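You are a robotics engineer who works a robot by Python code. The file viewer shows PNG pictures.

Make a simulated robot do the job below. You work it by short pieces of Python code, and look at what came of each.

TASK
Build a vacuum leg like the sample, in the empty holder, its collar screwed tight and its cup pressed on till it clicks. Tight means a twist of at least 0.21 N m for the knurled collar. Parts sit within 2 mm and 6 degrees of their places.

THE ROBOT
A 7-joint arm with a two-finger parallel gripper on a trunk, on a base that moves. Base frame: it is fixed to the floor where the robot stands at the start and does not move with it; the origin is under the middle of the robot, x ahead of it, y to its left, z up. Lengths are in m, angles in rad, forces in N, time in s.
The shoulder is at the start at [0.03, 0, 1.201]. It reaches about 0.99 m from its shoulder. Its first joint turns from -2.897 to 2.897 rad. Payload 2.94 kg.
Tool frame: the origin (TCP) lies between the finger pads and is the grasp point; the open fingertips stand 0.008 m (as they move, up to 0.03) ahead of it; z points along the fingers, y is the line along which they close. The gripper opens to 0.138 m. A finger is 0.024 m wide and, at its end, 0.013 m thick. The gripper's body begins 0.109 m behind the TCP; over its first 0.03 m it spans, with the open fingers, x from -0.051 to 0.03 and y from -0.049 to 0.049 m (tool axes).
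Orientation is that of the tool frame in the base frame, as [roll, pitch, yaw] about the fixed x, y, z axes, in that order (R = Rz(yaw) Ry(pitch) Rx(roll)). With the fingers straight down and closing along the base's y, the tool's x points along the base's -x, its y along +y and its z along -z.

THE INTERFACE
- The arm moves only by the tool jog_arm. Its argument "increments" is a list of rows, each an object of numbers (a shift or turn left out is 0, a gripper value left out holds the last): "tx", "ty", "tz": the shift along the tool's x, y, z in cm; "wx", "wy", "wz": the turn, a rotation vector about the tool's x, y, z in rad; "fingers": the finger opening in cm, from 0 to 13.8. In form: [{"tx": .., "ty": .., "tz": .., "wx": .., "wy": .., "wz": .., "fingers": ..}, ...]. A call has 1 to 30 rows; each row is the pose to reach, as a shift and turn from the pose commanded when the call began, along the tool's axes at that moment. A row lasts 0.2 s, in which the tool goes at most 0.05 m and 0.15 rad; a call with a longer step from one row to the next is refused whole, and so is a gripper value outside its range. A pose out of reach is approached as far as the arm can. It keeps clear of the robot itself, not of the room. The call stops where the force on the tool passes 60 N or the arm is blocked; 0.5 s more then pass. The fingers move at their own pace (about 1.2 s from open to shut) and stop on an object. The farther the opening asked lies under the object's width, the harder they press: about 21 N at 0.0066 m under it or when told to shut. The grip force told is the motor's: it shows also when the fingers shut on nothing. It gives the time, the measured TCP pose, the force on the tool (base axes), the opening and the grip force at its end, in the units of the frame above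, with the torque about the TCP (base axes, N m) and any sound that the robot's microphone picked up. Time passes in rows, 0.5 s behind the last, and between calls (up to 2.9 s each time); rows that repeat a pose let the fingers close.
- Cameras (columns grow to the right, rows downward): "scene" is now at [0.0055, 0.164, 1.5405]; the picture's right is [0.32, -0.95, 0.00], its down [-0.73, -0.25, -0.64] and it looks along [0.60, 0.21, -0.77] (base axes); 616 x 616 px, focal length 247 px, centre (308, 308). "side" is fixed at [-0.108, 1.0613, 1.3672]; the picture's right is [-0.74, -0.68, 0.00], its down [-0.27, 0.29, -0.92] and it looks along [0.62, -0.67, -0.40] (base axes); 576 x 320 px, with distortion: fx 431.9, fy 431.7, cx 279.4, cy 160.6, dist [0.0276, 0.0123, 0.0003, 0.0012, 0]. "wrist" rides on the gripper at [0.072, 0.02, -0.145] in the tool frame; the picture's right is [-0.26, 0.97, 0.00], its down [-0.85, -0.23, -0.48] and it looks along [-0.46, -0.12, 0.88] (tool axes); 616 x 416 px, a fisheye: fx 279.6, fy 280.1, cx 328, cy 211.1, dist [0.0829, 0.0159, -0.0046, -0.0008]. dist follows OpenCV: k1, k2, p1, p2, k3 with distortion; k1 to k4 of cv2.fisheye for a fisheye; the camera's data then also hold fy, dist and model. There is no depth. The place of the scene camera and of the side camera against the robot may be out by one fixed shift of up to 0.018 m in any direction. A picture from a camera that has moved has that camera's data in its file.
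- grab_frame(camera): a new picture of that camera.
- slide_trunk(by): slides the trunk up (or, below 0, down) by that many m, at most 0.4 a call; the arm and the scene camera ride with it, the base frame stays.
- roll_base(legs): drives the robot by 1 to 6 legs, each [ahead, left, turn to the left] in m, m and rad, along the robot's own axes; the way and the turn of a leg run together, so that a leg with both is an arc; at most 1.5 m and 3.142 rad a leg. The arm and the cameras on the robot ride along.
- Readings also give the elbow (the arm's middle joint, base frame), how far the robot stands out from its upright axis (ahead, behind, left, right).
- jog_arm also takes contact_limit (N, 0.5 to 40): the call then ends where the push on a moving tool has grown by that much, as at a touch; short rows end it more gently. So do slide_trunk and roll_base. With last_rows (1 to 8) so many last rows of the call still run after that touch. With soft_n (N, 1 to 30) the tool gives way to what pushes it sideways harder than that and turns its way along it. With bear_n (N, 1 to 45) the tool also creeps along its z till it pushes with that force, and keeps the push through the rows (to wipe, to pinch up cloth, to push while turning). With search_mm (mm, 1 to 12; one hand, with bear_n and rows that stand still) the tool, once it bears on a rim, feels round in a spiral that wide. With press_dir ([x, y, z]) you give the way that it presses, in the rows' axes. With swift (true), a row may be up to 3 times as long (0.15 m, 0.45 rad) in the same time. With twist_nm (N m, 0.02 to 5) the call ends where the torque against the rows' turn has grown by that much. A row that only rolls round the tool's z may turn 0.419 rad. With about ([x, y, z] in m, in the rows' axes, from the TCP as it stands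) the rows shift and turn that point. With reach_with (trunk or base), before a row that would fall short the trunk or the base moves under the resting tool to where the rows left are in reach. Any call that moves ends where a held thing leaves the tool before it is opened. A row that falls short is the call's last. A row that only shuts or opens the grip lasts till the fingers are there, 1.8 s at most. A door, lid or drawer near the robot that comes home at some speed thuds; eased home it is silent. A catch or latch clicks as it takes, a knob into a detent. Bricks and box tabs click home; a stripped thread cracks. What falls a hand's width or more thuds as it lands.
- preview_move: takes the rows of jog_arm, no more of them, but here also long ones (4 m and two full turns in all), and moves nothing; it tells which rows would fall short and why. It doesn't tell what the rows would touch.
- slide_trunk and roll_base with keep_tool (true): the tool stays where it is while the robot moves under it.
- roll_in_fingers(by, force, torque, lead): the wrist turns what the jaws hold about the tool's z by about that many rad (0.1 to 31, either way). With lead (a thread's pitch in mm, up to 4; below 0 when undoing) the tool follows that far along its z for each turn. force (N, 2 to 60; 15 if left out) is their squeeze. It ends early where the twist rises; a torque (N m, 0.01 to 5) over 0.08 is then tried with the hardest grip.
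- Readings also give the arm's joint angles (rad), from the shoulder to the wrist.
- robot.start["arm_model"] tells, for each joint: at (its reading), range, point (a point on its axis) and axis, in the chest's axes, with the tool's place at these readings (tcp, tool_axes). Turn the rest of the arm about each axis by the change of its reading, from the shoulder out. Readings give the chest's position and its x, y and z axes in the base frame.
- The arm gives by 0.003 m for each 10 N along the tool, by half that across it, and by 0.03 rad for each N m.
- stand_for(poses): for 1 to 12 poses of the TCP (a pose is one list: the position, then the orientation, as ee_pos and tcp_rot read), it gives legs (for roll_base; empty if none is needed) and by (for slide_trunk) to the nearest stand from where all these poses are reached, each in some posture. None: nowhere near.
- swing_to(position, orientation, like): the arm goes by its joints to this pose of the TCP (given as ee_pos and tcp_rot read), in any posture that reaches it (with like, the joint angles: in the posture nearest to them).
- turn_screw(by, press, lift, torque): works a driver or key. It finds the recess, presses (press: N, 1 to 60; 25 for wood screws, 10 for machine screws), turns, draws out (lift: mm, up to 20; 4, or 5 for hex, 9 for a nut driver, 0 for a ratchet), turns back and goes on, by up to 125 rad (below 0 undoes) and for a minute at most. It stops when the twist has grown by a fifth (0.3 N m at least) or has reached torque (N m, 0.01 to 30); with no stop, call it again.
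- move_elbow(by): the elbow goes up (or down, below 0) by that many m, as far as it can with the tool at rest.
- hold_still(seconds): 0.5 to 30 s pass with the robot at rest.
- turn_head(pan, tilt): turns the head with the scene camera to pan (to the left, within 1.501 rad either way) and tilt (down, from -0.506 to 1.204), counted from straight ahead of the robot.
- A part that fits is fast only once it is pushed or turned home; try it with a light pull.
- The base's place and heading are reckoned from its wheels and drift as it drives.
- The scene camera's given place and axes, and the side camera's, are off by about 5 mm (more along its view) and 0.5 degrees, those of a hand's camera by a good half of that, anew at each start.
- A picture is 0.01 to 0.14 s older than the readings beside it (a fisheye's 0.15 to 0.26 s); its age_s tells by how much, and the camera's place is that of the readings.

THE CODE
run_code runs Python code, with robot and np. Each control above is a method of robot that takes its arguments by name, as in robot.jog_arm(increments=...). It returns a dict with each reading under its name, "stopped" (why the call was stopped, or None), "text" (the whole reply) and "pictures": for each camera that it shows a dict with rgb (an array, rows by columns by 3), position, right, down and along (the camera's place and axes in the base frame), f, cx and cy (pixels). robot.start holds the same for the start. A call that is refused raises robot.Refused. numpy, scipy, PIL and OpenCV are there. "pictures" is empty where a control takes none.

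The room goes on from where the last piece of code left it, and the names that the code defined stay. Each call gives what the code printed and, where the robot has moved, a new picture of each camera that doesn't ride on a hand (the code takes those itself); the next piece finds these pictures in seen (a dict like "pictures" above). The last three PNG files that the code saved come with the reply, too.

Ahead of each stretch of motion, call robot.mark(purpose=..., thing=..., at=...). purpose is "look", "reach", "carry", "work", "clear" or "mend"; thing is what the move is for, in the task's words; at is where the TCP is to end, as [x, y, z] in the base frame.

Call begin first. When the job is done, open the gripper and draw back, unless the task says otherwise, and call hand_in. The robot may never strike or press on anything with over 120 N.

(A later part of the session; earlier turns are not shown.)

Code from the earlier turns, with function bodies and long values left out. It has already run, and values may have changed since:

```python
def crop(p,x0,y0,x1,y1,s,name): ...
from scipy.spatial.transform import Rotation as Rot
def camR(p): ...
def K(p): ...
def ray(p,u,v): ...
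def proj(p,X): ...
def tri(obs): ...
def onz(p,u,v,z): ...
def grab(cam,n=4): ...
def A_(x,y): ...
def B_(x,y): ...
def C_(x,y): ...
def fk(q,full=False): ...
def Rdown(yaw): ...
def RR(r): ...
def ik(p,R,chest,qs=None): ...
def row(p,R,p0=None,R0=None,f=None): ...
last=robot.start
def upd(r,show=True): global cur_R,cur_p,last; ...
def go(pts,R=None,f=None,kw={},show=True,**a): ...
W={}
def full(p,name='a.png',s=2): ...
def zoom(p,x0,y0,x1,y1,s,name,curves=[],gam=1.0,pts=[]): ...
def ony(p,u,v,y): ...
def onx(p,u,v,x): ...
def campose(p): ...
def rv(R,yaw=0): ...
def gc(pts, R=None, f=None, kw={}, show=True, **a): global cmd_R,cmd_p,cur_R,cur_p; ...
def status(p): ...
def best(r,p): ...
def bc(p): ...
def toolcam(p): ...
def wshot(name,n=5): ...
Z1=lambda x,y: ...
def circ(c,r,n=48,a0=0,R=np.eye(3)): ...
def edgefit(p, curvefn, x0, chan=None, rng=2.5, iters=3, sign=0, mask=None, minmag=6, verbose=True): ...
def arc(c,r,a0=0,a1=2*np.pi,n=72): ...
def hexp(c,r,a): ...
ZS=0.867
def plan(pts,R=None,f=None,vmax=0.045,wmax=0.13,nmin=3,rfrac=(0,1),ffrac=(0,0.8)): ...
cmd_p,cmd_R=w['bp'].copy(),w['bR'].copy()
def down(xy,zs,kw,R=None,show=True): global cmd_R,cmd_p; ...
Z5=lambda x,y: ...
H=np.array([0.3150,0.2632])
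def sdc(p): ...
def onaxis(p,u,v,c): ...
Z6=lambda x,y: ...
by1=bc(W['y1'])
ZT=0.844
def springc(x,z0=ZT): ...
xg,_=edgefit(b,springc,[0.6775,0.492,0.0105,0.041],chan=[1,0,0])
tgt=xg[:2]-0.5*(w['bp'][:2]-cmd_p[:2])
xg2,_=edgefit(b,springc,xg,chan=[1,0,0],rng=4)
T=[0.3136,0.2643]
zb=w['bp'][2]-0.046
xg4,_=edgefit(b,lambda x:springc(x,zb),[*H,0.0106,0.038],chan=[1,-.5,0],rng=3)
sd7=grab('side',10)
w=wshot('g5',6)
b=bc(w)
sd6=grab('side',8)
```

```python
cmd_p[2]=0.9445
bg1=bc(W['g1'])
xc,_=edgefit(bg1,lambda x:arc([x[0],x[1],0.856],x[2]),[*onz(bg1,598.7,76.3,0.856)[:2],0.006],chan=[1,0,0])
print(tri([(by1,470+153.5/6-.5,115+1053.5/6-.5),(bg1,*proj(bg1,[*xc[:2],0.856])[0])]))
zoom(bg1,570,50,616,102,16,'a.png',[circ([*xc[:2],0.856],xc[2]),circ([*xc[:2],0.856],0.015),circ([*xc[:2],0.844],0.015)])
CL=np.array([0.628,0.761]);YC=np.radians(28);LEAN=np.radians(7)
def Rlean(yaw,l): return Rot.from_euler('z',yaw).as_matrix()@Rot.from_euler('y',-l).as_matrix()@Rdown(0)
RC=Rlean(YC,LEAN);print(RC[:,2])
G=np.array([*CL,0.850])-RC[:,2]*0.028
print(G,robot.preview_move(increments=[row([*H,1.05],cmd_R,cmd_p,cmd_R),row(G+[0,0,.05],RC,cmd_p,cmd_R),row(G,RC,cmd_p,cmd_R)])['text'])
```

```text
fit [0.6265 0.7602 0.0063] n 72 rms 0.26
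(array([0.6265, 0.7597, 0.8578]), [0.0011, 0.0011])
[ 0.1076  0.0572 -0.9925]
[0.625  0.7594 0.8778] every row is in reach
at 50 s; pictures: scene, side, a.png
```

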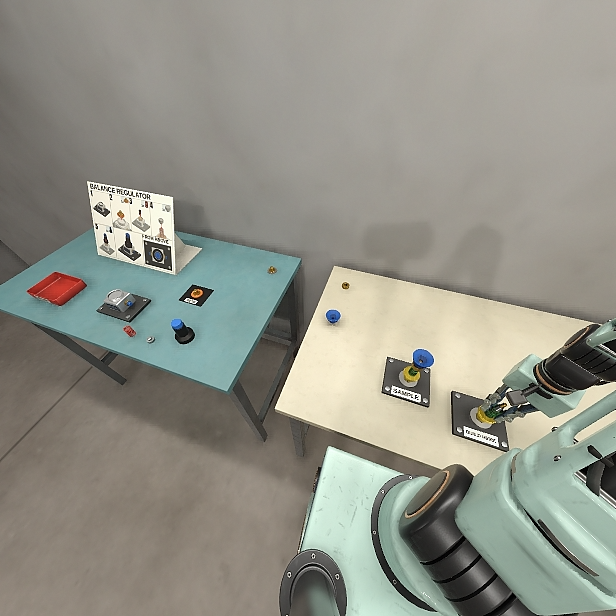

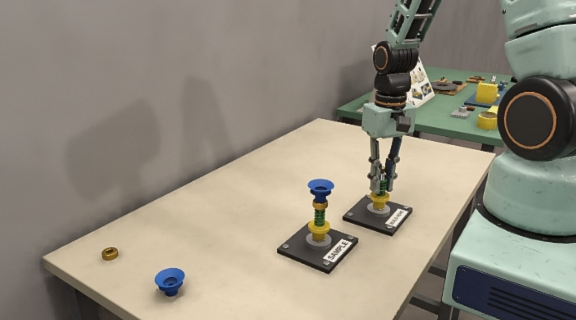

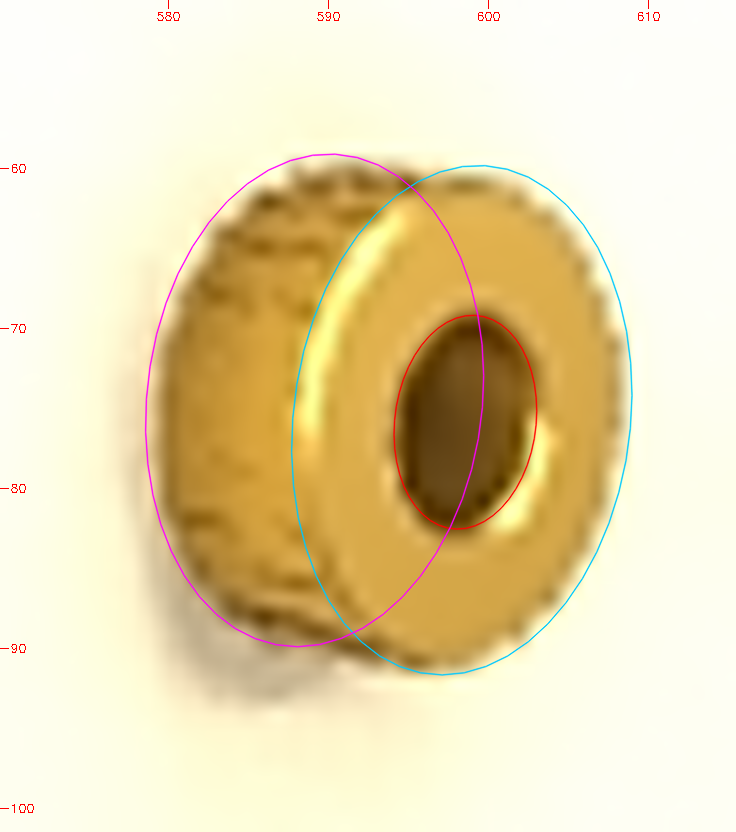

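```python
CL=np.array([0.627,0.7603]);LEAN=np.radians(6);RC=Rlean(YC,LEAN)
G=np.array([*CL,0.850])-RC[:,2]*0.029
robot.mark(purpose='clear',thing='green spring of the vacuum leg',at=[*H,1.02])
r=upd(robot.jog_arm(increments=[{'fingers':3.6}]),False)
robot.mark(purpose='reach',thing='knurled collar',at=G.tolist())
gc([[*cmd_p[:2],1.04],[0.34,0.28,1.055],[0.56,0.56,1.04],[*G[:2],0.97],[*G[:2],0.912]],RC,f=4.6,rfrac=(0.15,0.8),ffrac=(0.2,0.8),show=False)
w=wshot('c1',8);status(w);b=bc(w);print(last['stopped'],last['joint angles'],w['bp']);full(w)
Za=zoom(b,290,135,365,205,12,'b.png',[circ([*CL,0.844],0.0148),circ([*CL,0.856],0.0148)])
sd8=grab('side',8);zoom(sdc(sd8),70,200,140,275,12,'c.png',[circ([*CL,0.844],0.0148),circ([*CL,0.856],0.0148)]+[w['bp']+np.array([[-.012,s*.023,.03],[.012,s*.023,.03],[.012,s*.036,.03],[-.012,s*.036,.03],[-.012,s*.023,.03]])@w['bR'].T for s in(1,-1)])
```

```text
ee [0.6237 0.7568 0.9124] [-0.6 -2.1  0.4] [-1.8  2.1 -1.2]
fk [0.6215 0.7578 0.9115] [-2.8 -1.  -0.5] [-1.7  2.9 -0.3]
cam [0.6232 0.7576 0.9136] [-1.1 -1.3  1.6] [-1.7  1.6 -0.4]
None [-0.271, 1.25, 0.239, 0.723, -0.255, 1.087, 0.094] [0.6223 0.7576 0.9121]
at 55 s; pictures: scene, side, a.png, b.png, c.png
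```

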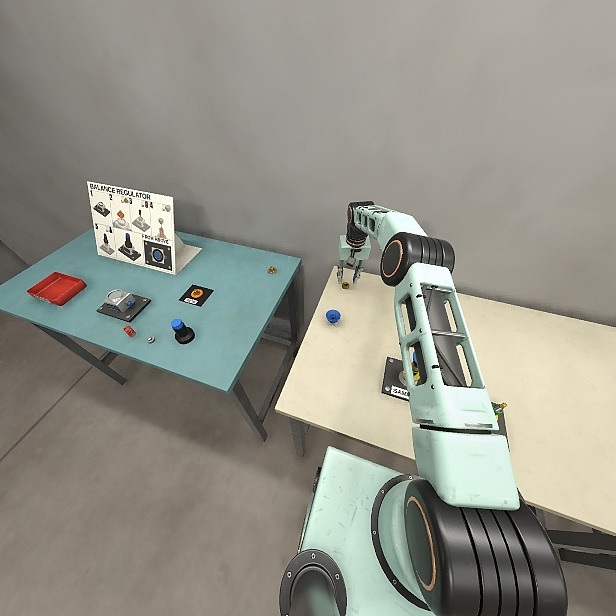

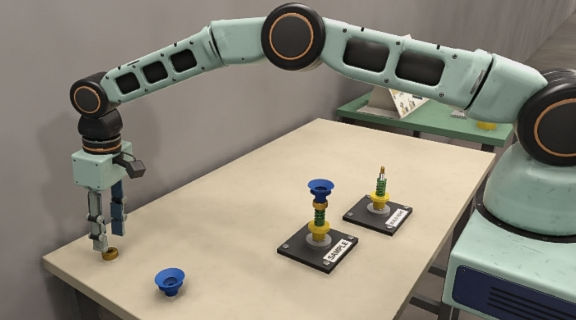

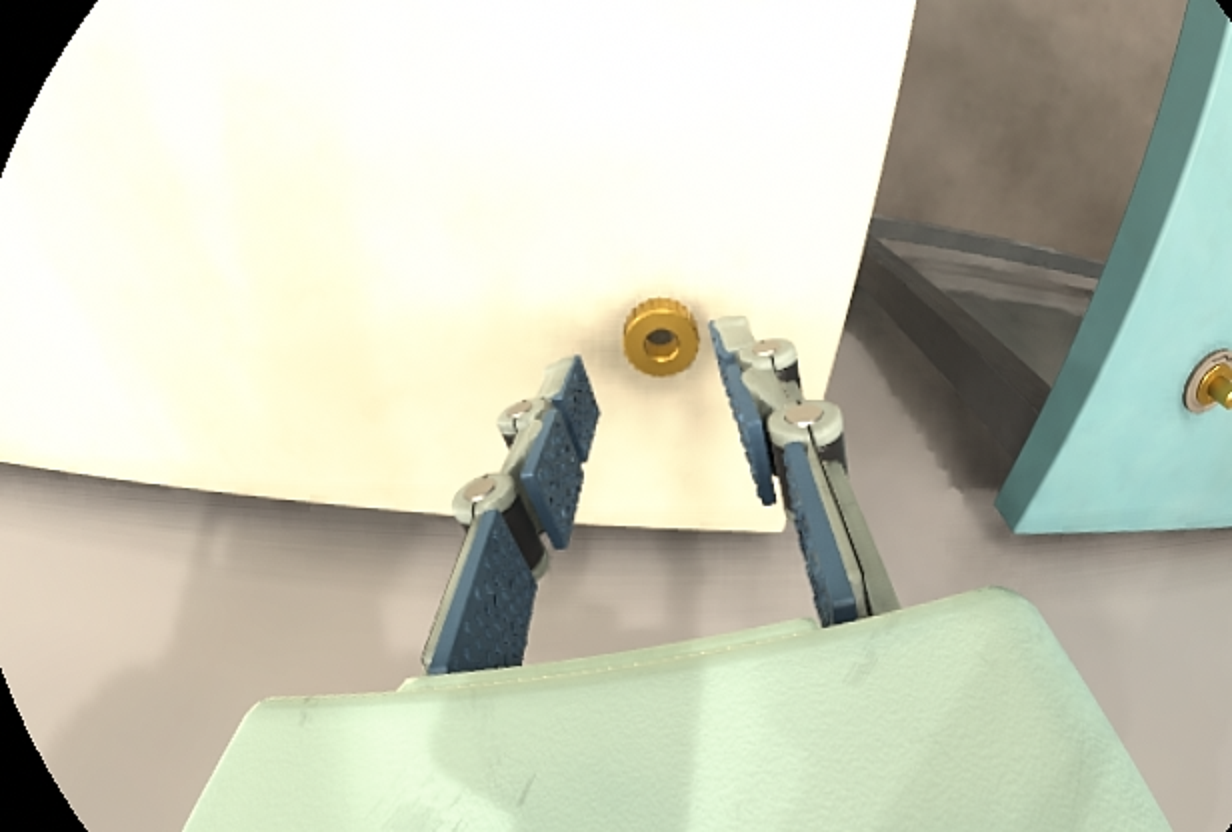

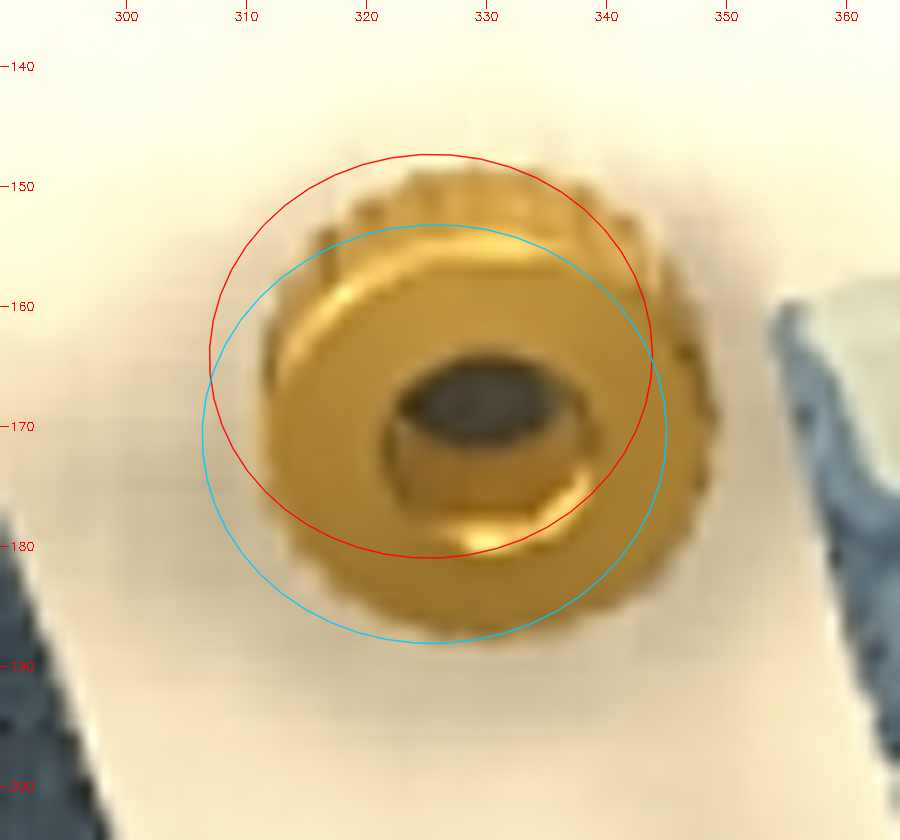

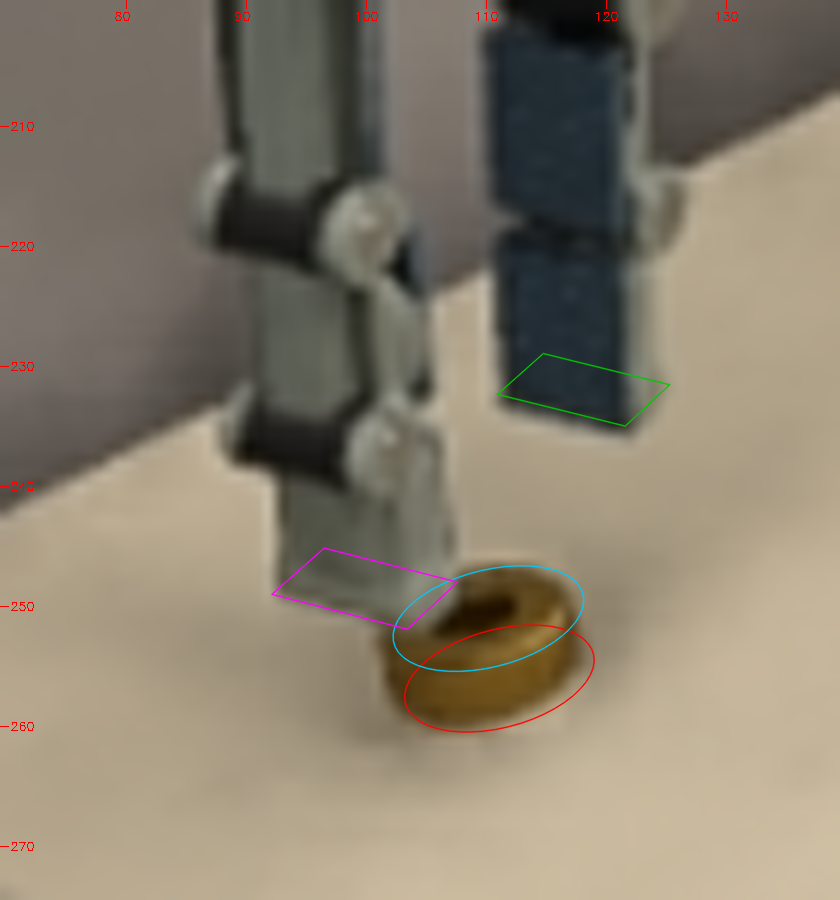

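```python
def collarc(x,z0=ZT,az=0.2):
    a,t=arc([x[0],x[1],z0],x[2],az+np.pi-1.3,az+np.pi+1.3,36);c,u=arc([x[0],x[1],z0+0.0115],x[2],az-1.4,az+1.4,36);return np.vstack([a,c]),np.vstack([t,u])
xc,_=edgefit(b,collarc,[*onz(b,330.3,171.7,0.856)[:2],0.0148],chan=[0,1,0])
G=np.array([*xc[:2],0.850])-RC[:,2]*0.029
tgt=G[:2]-0.8*(w['bp'][:2]-cmd_p[:2])
gc([[*tgt,0.9],[*tgt,0.8785]],f=4.0,vmax=0.02,show=False,kw=dict(contact_limit=6))
w=wshot('c2',6);status(w);b=bc(w);print(last['stopped'],last['ft_force'])
xc2,_=edgefit(b,collarc,xc,chan=[0,1,0],rng=3)
off=w['bR'].T@(np.array([*xc2[:2],0.850])-w['bp']);print(w['bp'],off)
zoom(b,280,140,380,240,9,'a.png',[circ([*xc2[:2],ZT],xc2[2]),circ([*xc2[:2],ZT+.012],xc2[2])])
sd8=grab('side',8);zoom(sdc(sd8),70,210,140,285,12,'c.png')
```

```text
fit [0.6267 0.7639 0.0145] n 71 rms 0.36
ee [0.6249 0.7622 0.8809] [-0.8 -1.3  2.4] [-0.8  2.7 -2. ]
fk [0.6242 0.7612 0.8807] [-1.5 -2.3  2.2] [-3.3  3.8 -1.7]
cam [0.6251 0.7613 0.8806] [-0.6 -2.1  2.1] [-2.7  3.9  0.1]
None [0.2, -0.6, 1.4]
fit [0.6275 0.7648 0.0146] n 66 rms 0.55
[0.6245 0.7614 0.8807] [-0.0011  0.0016  0.031 ]
at 56 s; pictures: scene, side, a.png, c.png
```

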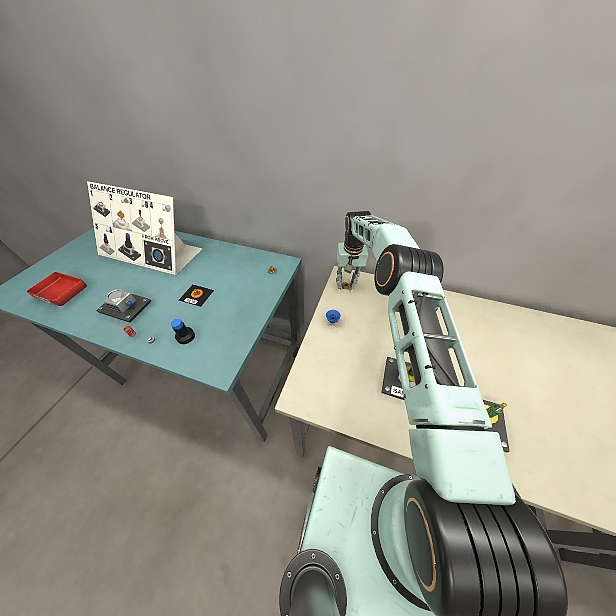

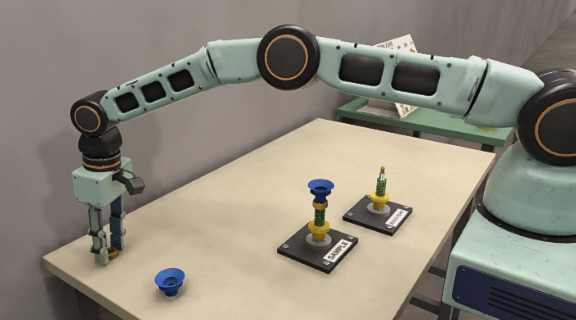

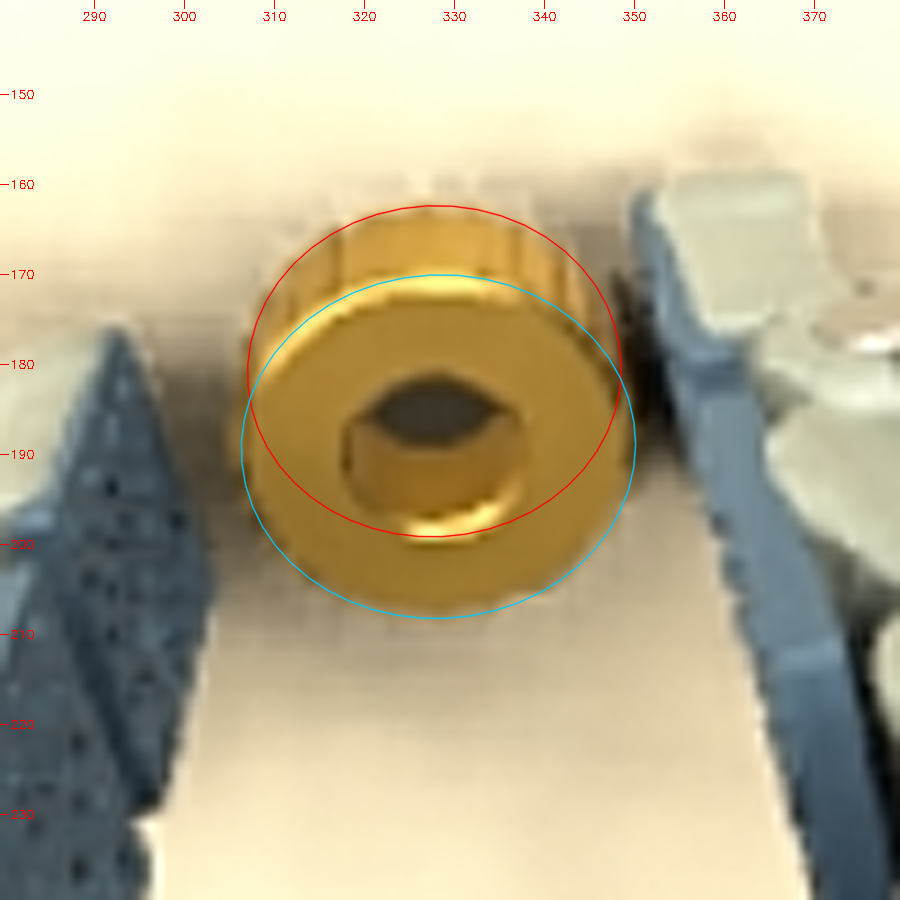

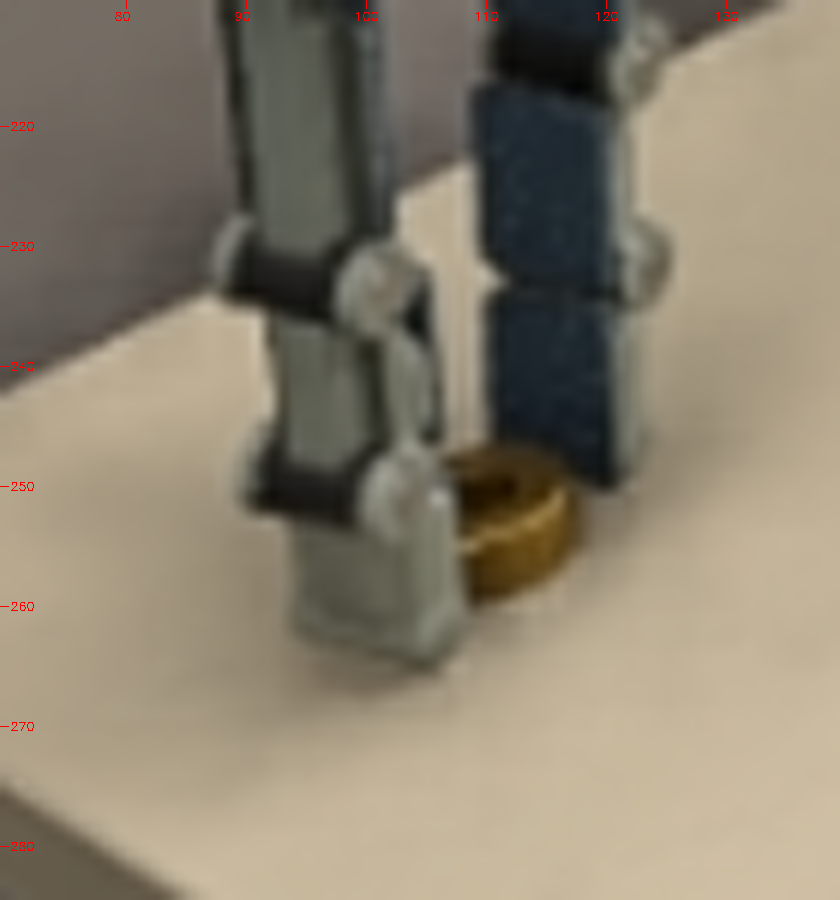

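```python
t=cmd_p+cmd_R@np.array([-0.0008,0.0013,0])
r=down(t[:2],[cmd_p[2]-0.0025],dict(contact_limit=4),show=False);print(r['stopped'],r['ee_pos'],r['ft_force'])
r=upd(robot.jog_arm(increments=[{'fingers':2.0}]))
w=wshot('c3',6);status(w);b=bc(w)
xc3,_=edgefit(b,collarc,xc2,chan=[1,0,-1],rng=3)
offc=w['bR'].T@(np.array([*xc3[:2],0.850])-w['bp']);print(w['bp'],offc)
zoom(b,280,140,380,240,9,'a.png',[circ([*xc3[:2],ZT],xc3[2]),circ([*xc3[:2],ZT+.012],xc3[2])])
```

```text
stopped in row 1: the force on the tool changed by as much as was asked; the commanded pose now lies on the row's line, as far along as the tool got [0.6246, 0.7623, 0.8809] [-1.2, 1.2, 1.1]
time_s: 57.9
ee_pos: [0.6248, 0.762, 0.8807]
tcp_rot: [3.141, 0.102, -2.655]
ft_force: [0.7, 0.3, 2.1]
mean force: [0.06, -0.2, 1.64]
torque: [0.02, 0.03, -0.01]
gripper_width: 0.0293
gripper_force: 18.4
joint angles: [-0.283, 1.328, 0.234, 0.654, -0.255, 1.077, 0.091]
elbow: [0.3137, 0.572, 1.2542]
joints allow a turn about the tool's z of: [3.142, -3.316]
trunk travel left (down, up): [-0.421, 0.033]
robot x, y, heading: [-0.0413, 0.4155, 0.135]
stands out: [0.746, 0.283, 0.302, 0.283]
chest position: [-0.0394, 0.4163, 1.2002]
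chest axes: [[0.9906, 0.1369, 0.0002], [-0.1369, 0.9906, 0.0001], [-0.0002, -0.0001, 1.0]]
head pan, tilt: [0.328, 0.88]
ee [0.6248 0.762  0.8807] [-0.9 -3.   4.7] [-0.8  2.7 -2. ]
fk [0.6241 0.7618 0.8803] [-1.7 -3.2  4.3] [-1.1  4.1 -2.2]
cam [0.625  0.7611 0.8805] [-0.8 -3.9  4.5] [-2.6  4.6 -0.1]
fit [0.6282 0.7636 0.0146] n 70 rms 0.28
[0.6244 0.7617 0.8804] [-0.0012 -0.0001  0.0307]
at 58 s; pictures: scene, side, a.png
```

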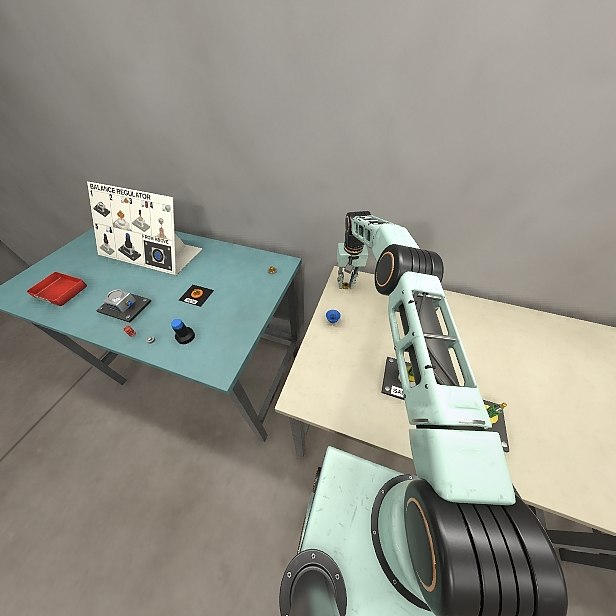

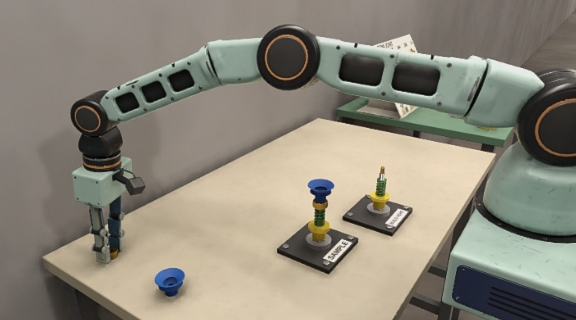

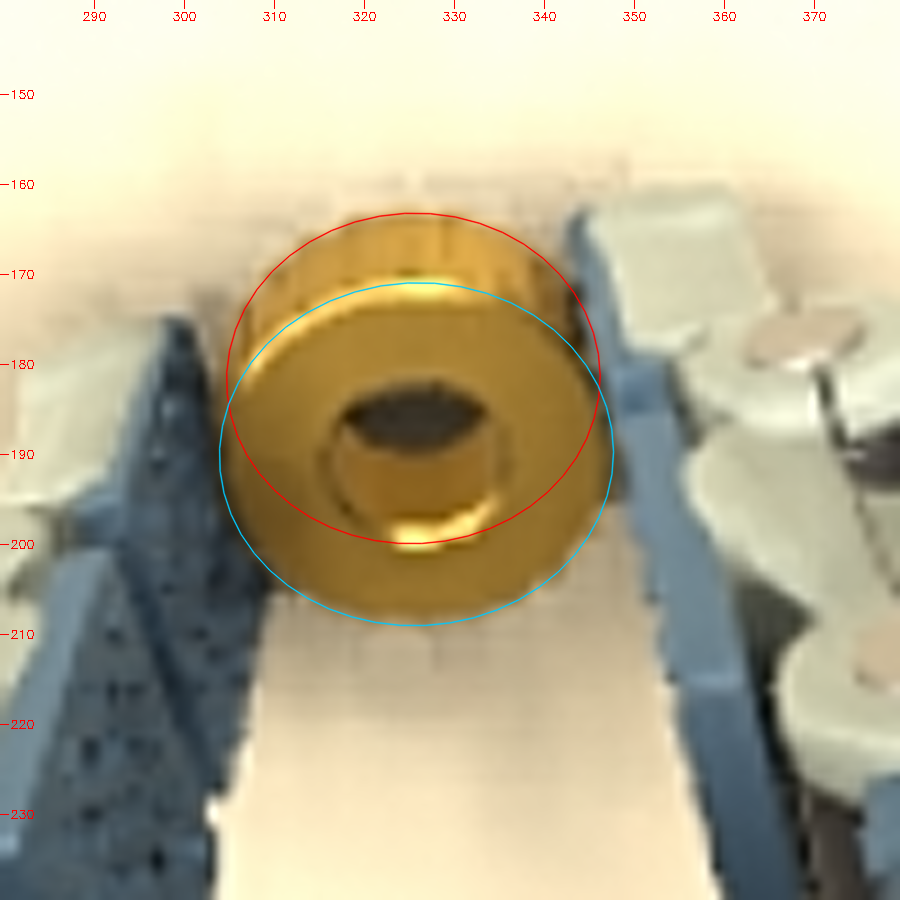

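```python
cmd_p=np.array([0.6257,0.7638,0.8785])
H=np.array([0.3146,0.2628])
RC2=Rlean(YC,0.101);T=np.array([*H,0])-RC2@offc+[0.0005,0.0006,0]
robot.mark(purpose='carry',thing='knurled collar',at=[T[0],T[1],0.992])
gc([[*cmd_p[:2],0.95],[0.55,0.56,1.06],[*T[:2],1.075],[*T[:2],1.0135]],RC2,show=False)
w=wshot('c4',8);status(w);b=bc(w);print(last['stopped'],last['gripper_width'],last['gripper_force'],last['ft_force'],w['bp'])
zb=w['bp'][2]-0.0364
xc4,_=edgefit(b,lambda x:collarc(x,zb),[*H,0.0146],chan=[0,1,0],rng=3)
x1,E1=edgefit(b,lambda x:arc([x[0],x[1],ZS],0.0263),[*H],mask=lambda uv:uv[:,1]<142,rng=3)
zoom(b,280,110,380,240,8,'a.png',[circ([*H,ZS],0.0262),circ([*xc4[:2],zb],xc4[2]),circ([*xc4[:2],zb+.012],xc4[2]),circ([*H,0.9394],0.007),circ([*H,0.970],0.0045)])
sd7=grab('side',10);zoom(sdc(sd7),360,135,405,195,16,'c.png',[circ([*H,zb],0.0148),circ([*H,zb+.012],0.0148),circ([*H,0.970],0.0045)])
```

```text
ee [0.3096 0.2585 1.0162] [-1.7 -3.   2.7] [ 0.9 -2.9 -2.2]
fk [0.3099 0.2603 1.0161] [-1.4 -1.2  2.6] [-0.5 -3.6 -1.2]
cam [0.3112 0.2592 1.0163] [-0.1 -2.2  2.8] [-1.8 -3.6  0.6]
None 0.0293 17.9 [0.3, 0.2, -1.5] [0.3101 0.2597 1.0162]
fit [0.3135 0.2617 0.0146] n 65 rms 0.42
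fit [0.3149 0.2636] n 45 rms 0.23
at 62 s; pictures: scene, side, a.png, c.png
```

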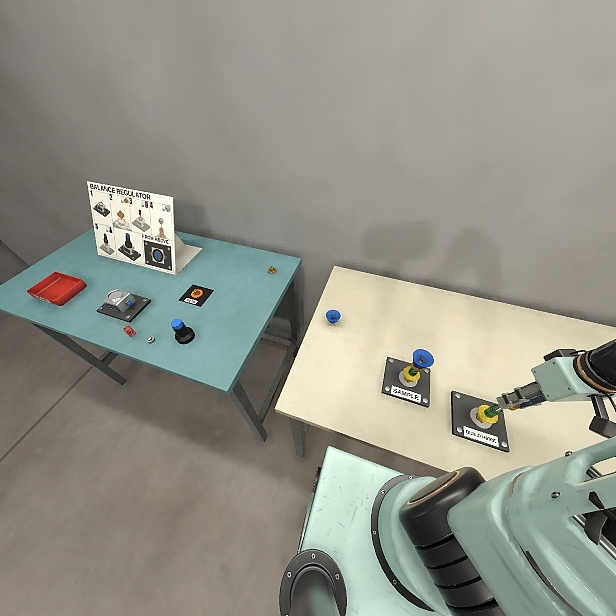

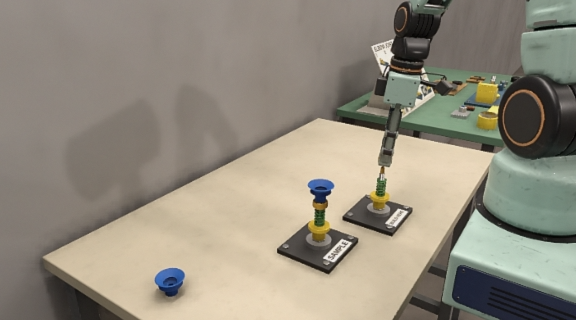

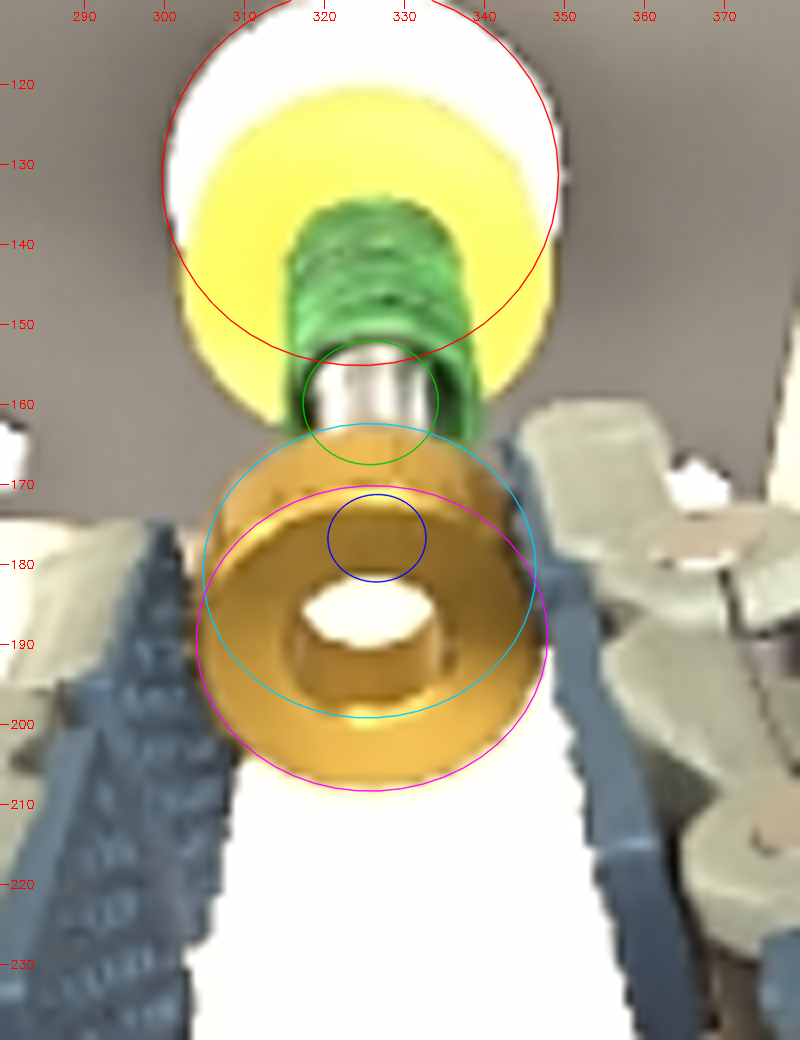

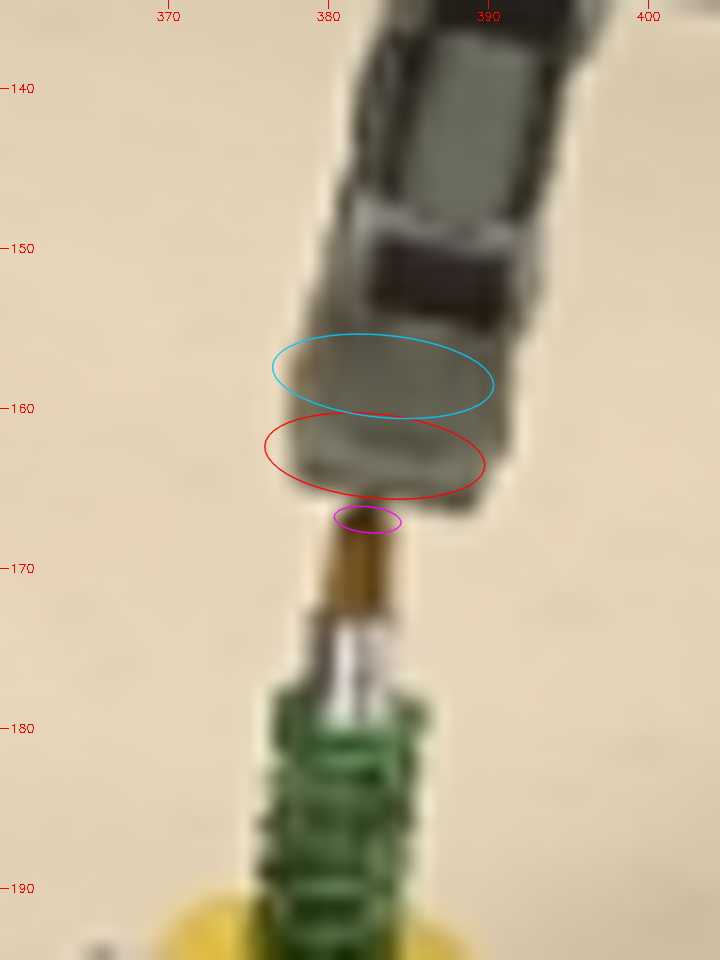

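```python
T=cmd_p[:2]+[0.0020,0.0013]
r=down(T,list(np.linspace(1.011,0.975,13)),dict(contact_limit=4))
w=wshot('c5',8);status(w);b=bc(w)
zb=w['bp'][2]-0.0364;print('collar bottom',zb)
xc5,_=edgefit(b,lambda x:collarc(x,zb),[*H,0.0146],chan=[0,1,0],rng=3)
x1,E1=edgefit(b,lambda x:arc([x[0],x[1],ZS],0.0263),[*H],mask=lambda uv:uv[:,1]<148,rng=3)
zoom(b,280,110,380,240,8,'a.png',[circ([*H,ZS],0.0262)])
sd7=grab('side',10);zoom(sdc(sd7),360,145,405,205,16,'c.png')
```

```text
time_s: 64.9
ee_pos: [0.312, 0.2614, 0.9827]
tcp_rot: [-3.14, 0.102, -2.653]
ft_force: [0.0, -0.5, -0.1]
torque: [0.02, 0.0, 0.03]
gripper_width: 0.0293
gripper_force: 17.6
joint angles: [0.778, 0.283, 0.127, 2.321, 0.11, 0.487, -1.103]
elbow: [0.1002, 0.3429, 1.5365]
joints allow a turn about the tool's z of: [5.061, -2.967]
trunk travel left (down, up): [-0.42, 0.033]
robot x, y, heading: [-0.0413, 0.4155, 0.135]
stands out: [0.368, 0.283, 0.283, 0.283]
chest position: [-0.0393, 0.4164, 1.2001]
chest axes: [[0.9906, 0.1369, 0.0001], [-0.1369, 0.9906, 0.0], [-0.0001, 0.0, 1.0]]
head pan, tilt: [0.328, 0.88]
stopped in row 13: the force on the tool changed by as much as was asked; the commanded pose now lies on the row's line, as far along as the tool got
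ee [0.312  0.2614 0.9827] [-1.3 -1.4  7.7] [-0.9 -1.6 -0.3]
fk [0.3111 0.2624 0.9833] [-2.2 -0.4  8.3] [ 0.7 -1.8 -1.3]
cam [0.3114 0.263  0.9843] [-1.9  0.3  9.3] [-1.1 -3.5 -0.7]
collar bottom 0.9469880060492167
fit [0.3148 0.2642 0.0145] n 67 rms 0.49
fit [0.314  0.2641] n 42 rms 0.15
at 65 s; pictures: scene, side, a.png, c.png
```

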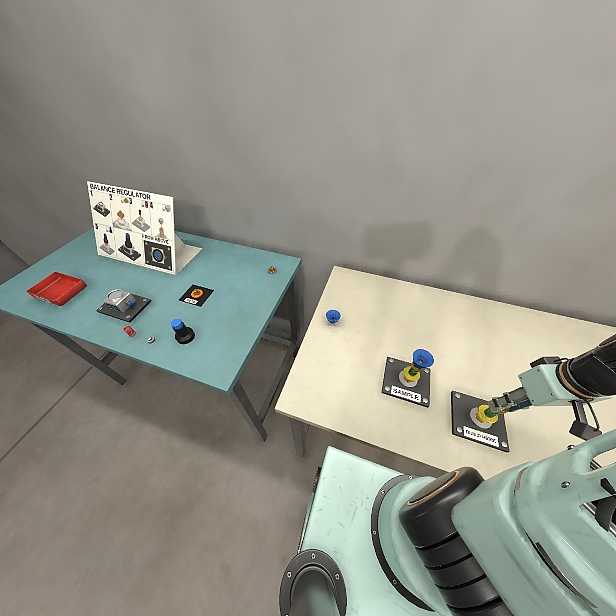

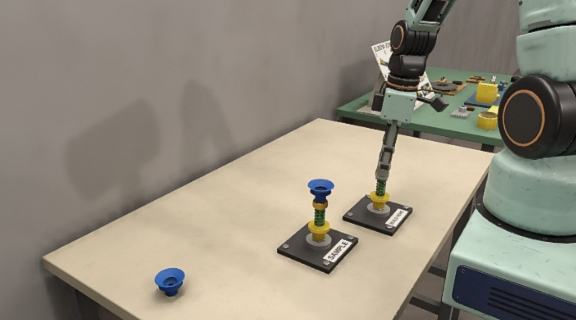

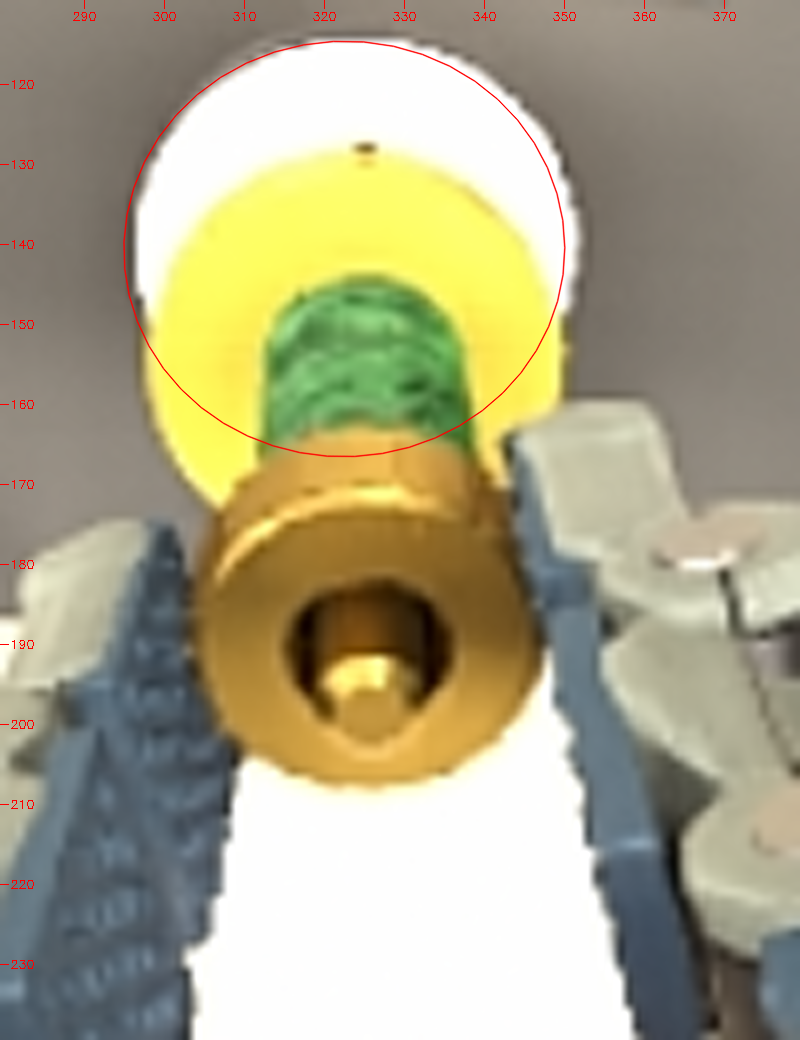

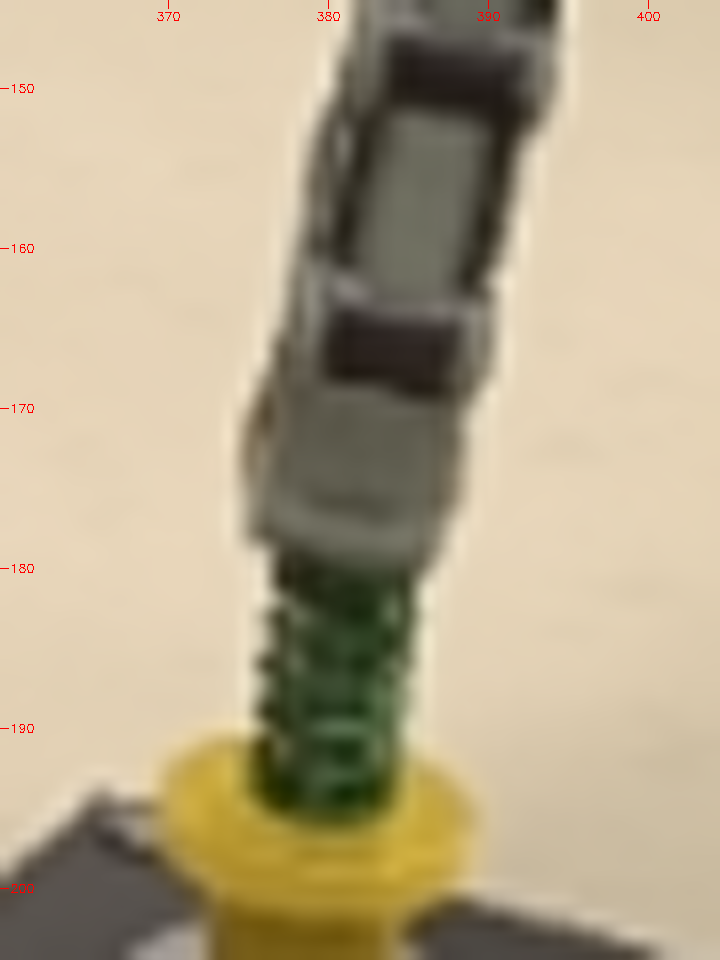

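```python
cmd_p[2]=0.9815
robot.mark(purpose='work',thing='knurled collar',at=[0.315,0.263,0.974])
r=upd(robot.jog_arm(increments=[{'fingers':3.7}]),False)
gc([[0.3156,0.2638,0.977]],Rdown(YC),wmax=0.06,show=False)
w=wshot('c6',8);status(w);b=bc(w);print(last['ft_force'],w['bp'])
xc6,_=edgefit(b,lambda x:collarc(x,0.9465),[*H,0.0146],chan=[0,1,0],rng=3)
x1,E1=edgefit(b,lambda x:arc([x[0],x[1],ZS],0.0263),[*H],mask=lambda uv:uv[:,1]<155,rng=3)
zoom(b,280,110,380,240,8,'a.png',[circ([*w['bp'][:2],0.9585],0.0146),circ([*w['bp'][:2],0.969],0.0045)])
sd7=grab('side',10);zoom(sdc(sd7),360,145,405,205,16,'c.png')
```

```text
ee [0.316  0.2625 0.9796] [ 0.4 -1.3  2.6] [1.4 0.7 0.9]
fk [0.3146 0.2633 0.9797] [-1.  -0.5  2.7] [1.5 1.3 0.7]
cam [0.3152 0.2629 0.9798] [-0.4 -0.9  2.8] [0.9 0.3 1.7]
[-0.5, -0.6, -0.2] [0.315  0.2631 0.9797]
fit [0.3156 0.2635 0.0147] n 67 rms 0.45
fit [0.3141 0.2632] n 40 rms 0.19
at 66 s; pictures: scene, side, a.png, c.png
```

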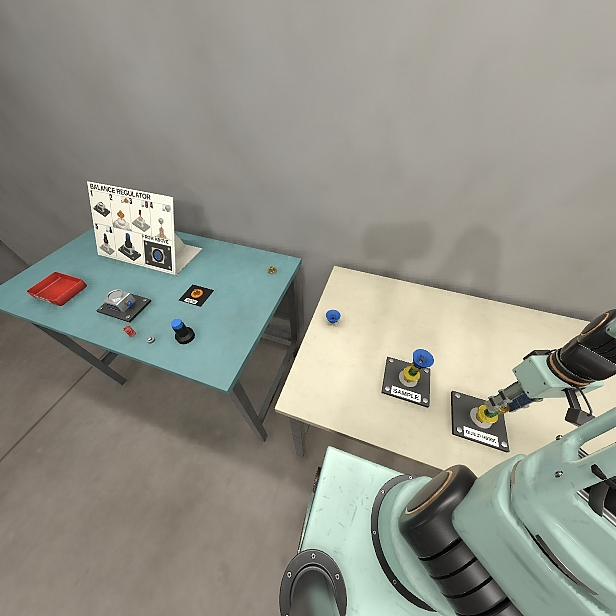

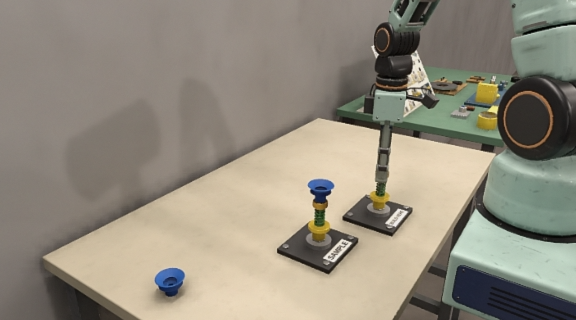

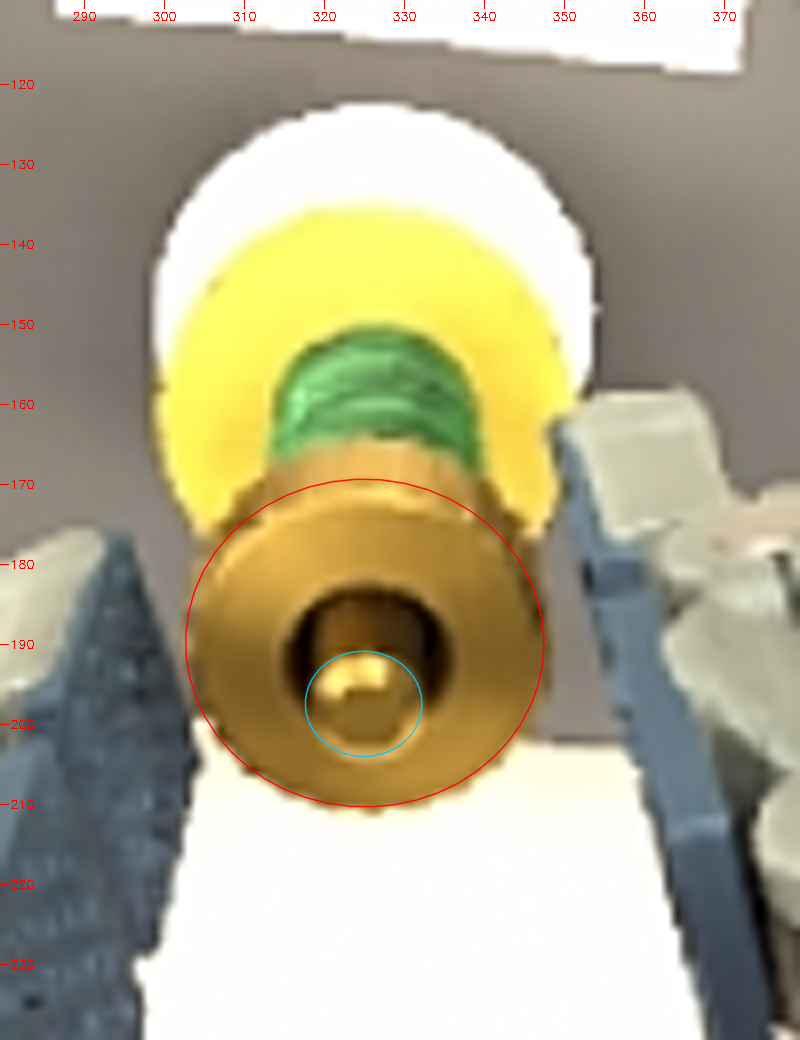

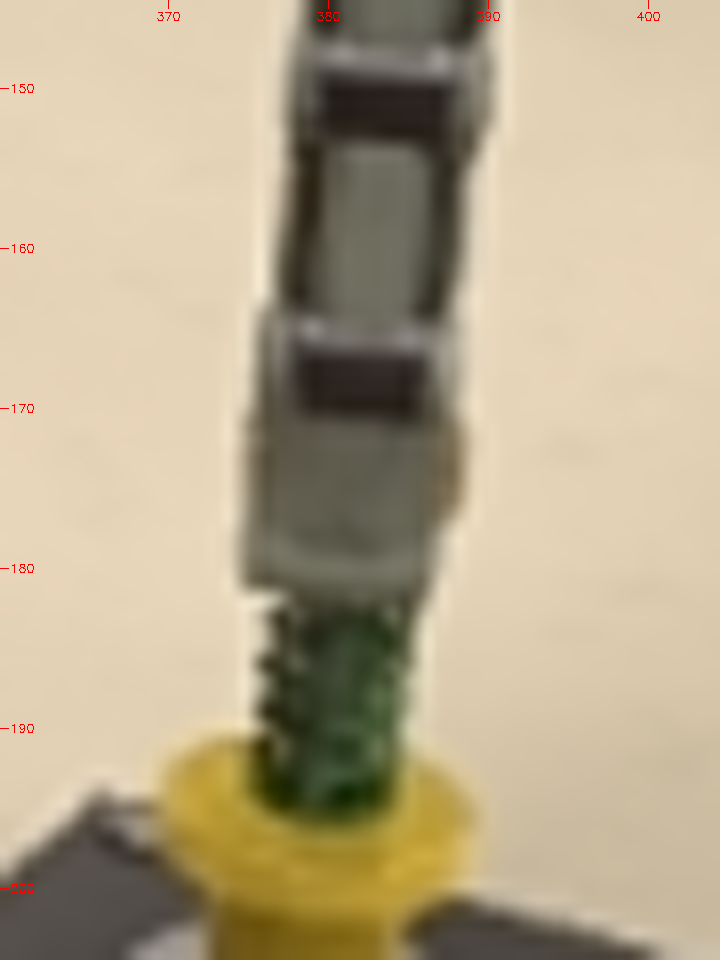

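```python
r=upd(robot.roll_in_fingers(by=6.28,force=15,torque=0.3,lead=1.75))
w=wshot('c7',8);status(w);b=bc(w);print(w['bp'])
zoom(b,280,110,380,240,8,'a.png',[circ([*w['bp'][:2],0.9585],0.0146),circ([*w['bp'][:2],0.969],0.0045)])
sd7=grab('side',10);zoom(sdc(sd7),360,145,405,205,16,'c.png')
```

```text
time_s: 78.6
ee_pos: [0.3143, 0.263, 0.9779]
tcp_rot: [3.138, -0.001, 0.486]
ft_force: [-0.3, -0.6, -0.1]
mean force: [-0.33, -0.38, -0.02]
torque: [0.0, -0.01, 0.02]
gripper_width: 0.0442
gripper_force: 0.0
joint angles: [-0.021, 0.4, -0.688, 2.272, 0.452, 0.599, 1.787]
elbow: [0.155, 0.424, 1.5229]
trunk travel left (down, up): [-0.421, 0.033]
robot x, y, heading: [-0.0413, 0.4155, 0.135]
stands out: [0.425, 0.283, 0.283, 0.283]
chest position: [-0.0393, 0.4164, 1.2002]
chest axes: [[0.9906, 0.137, 0.0], [-0.137, 0.9906, 0.0], [0.0, 0.0, 1.0]]
head pan, tilt: [0.328, 0.88]
fingers rolled: 6.283
strokes: 3
ee [0.3143 0.263  0.9779] [-1.3 -0.8  0.9] [  -4.     4.2 3138.9]
fk [0.3125 0.263  0.9785] [-3.1 -0.8  1.5] [  -3.3    3.8 3137.2]
cam [0.3135 0.2644 0.9778] [-2.1  0.6  0.8] [  -6.4    2.9 3140.5]
[0.3131 0.2633 0.9783]
at 79 s; pictures: scene, side, a.png, c.png
```

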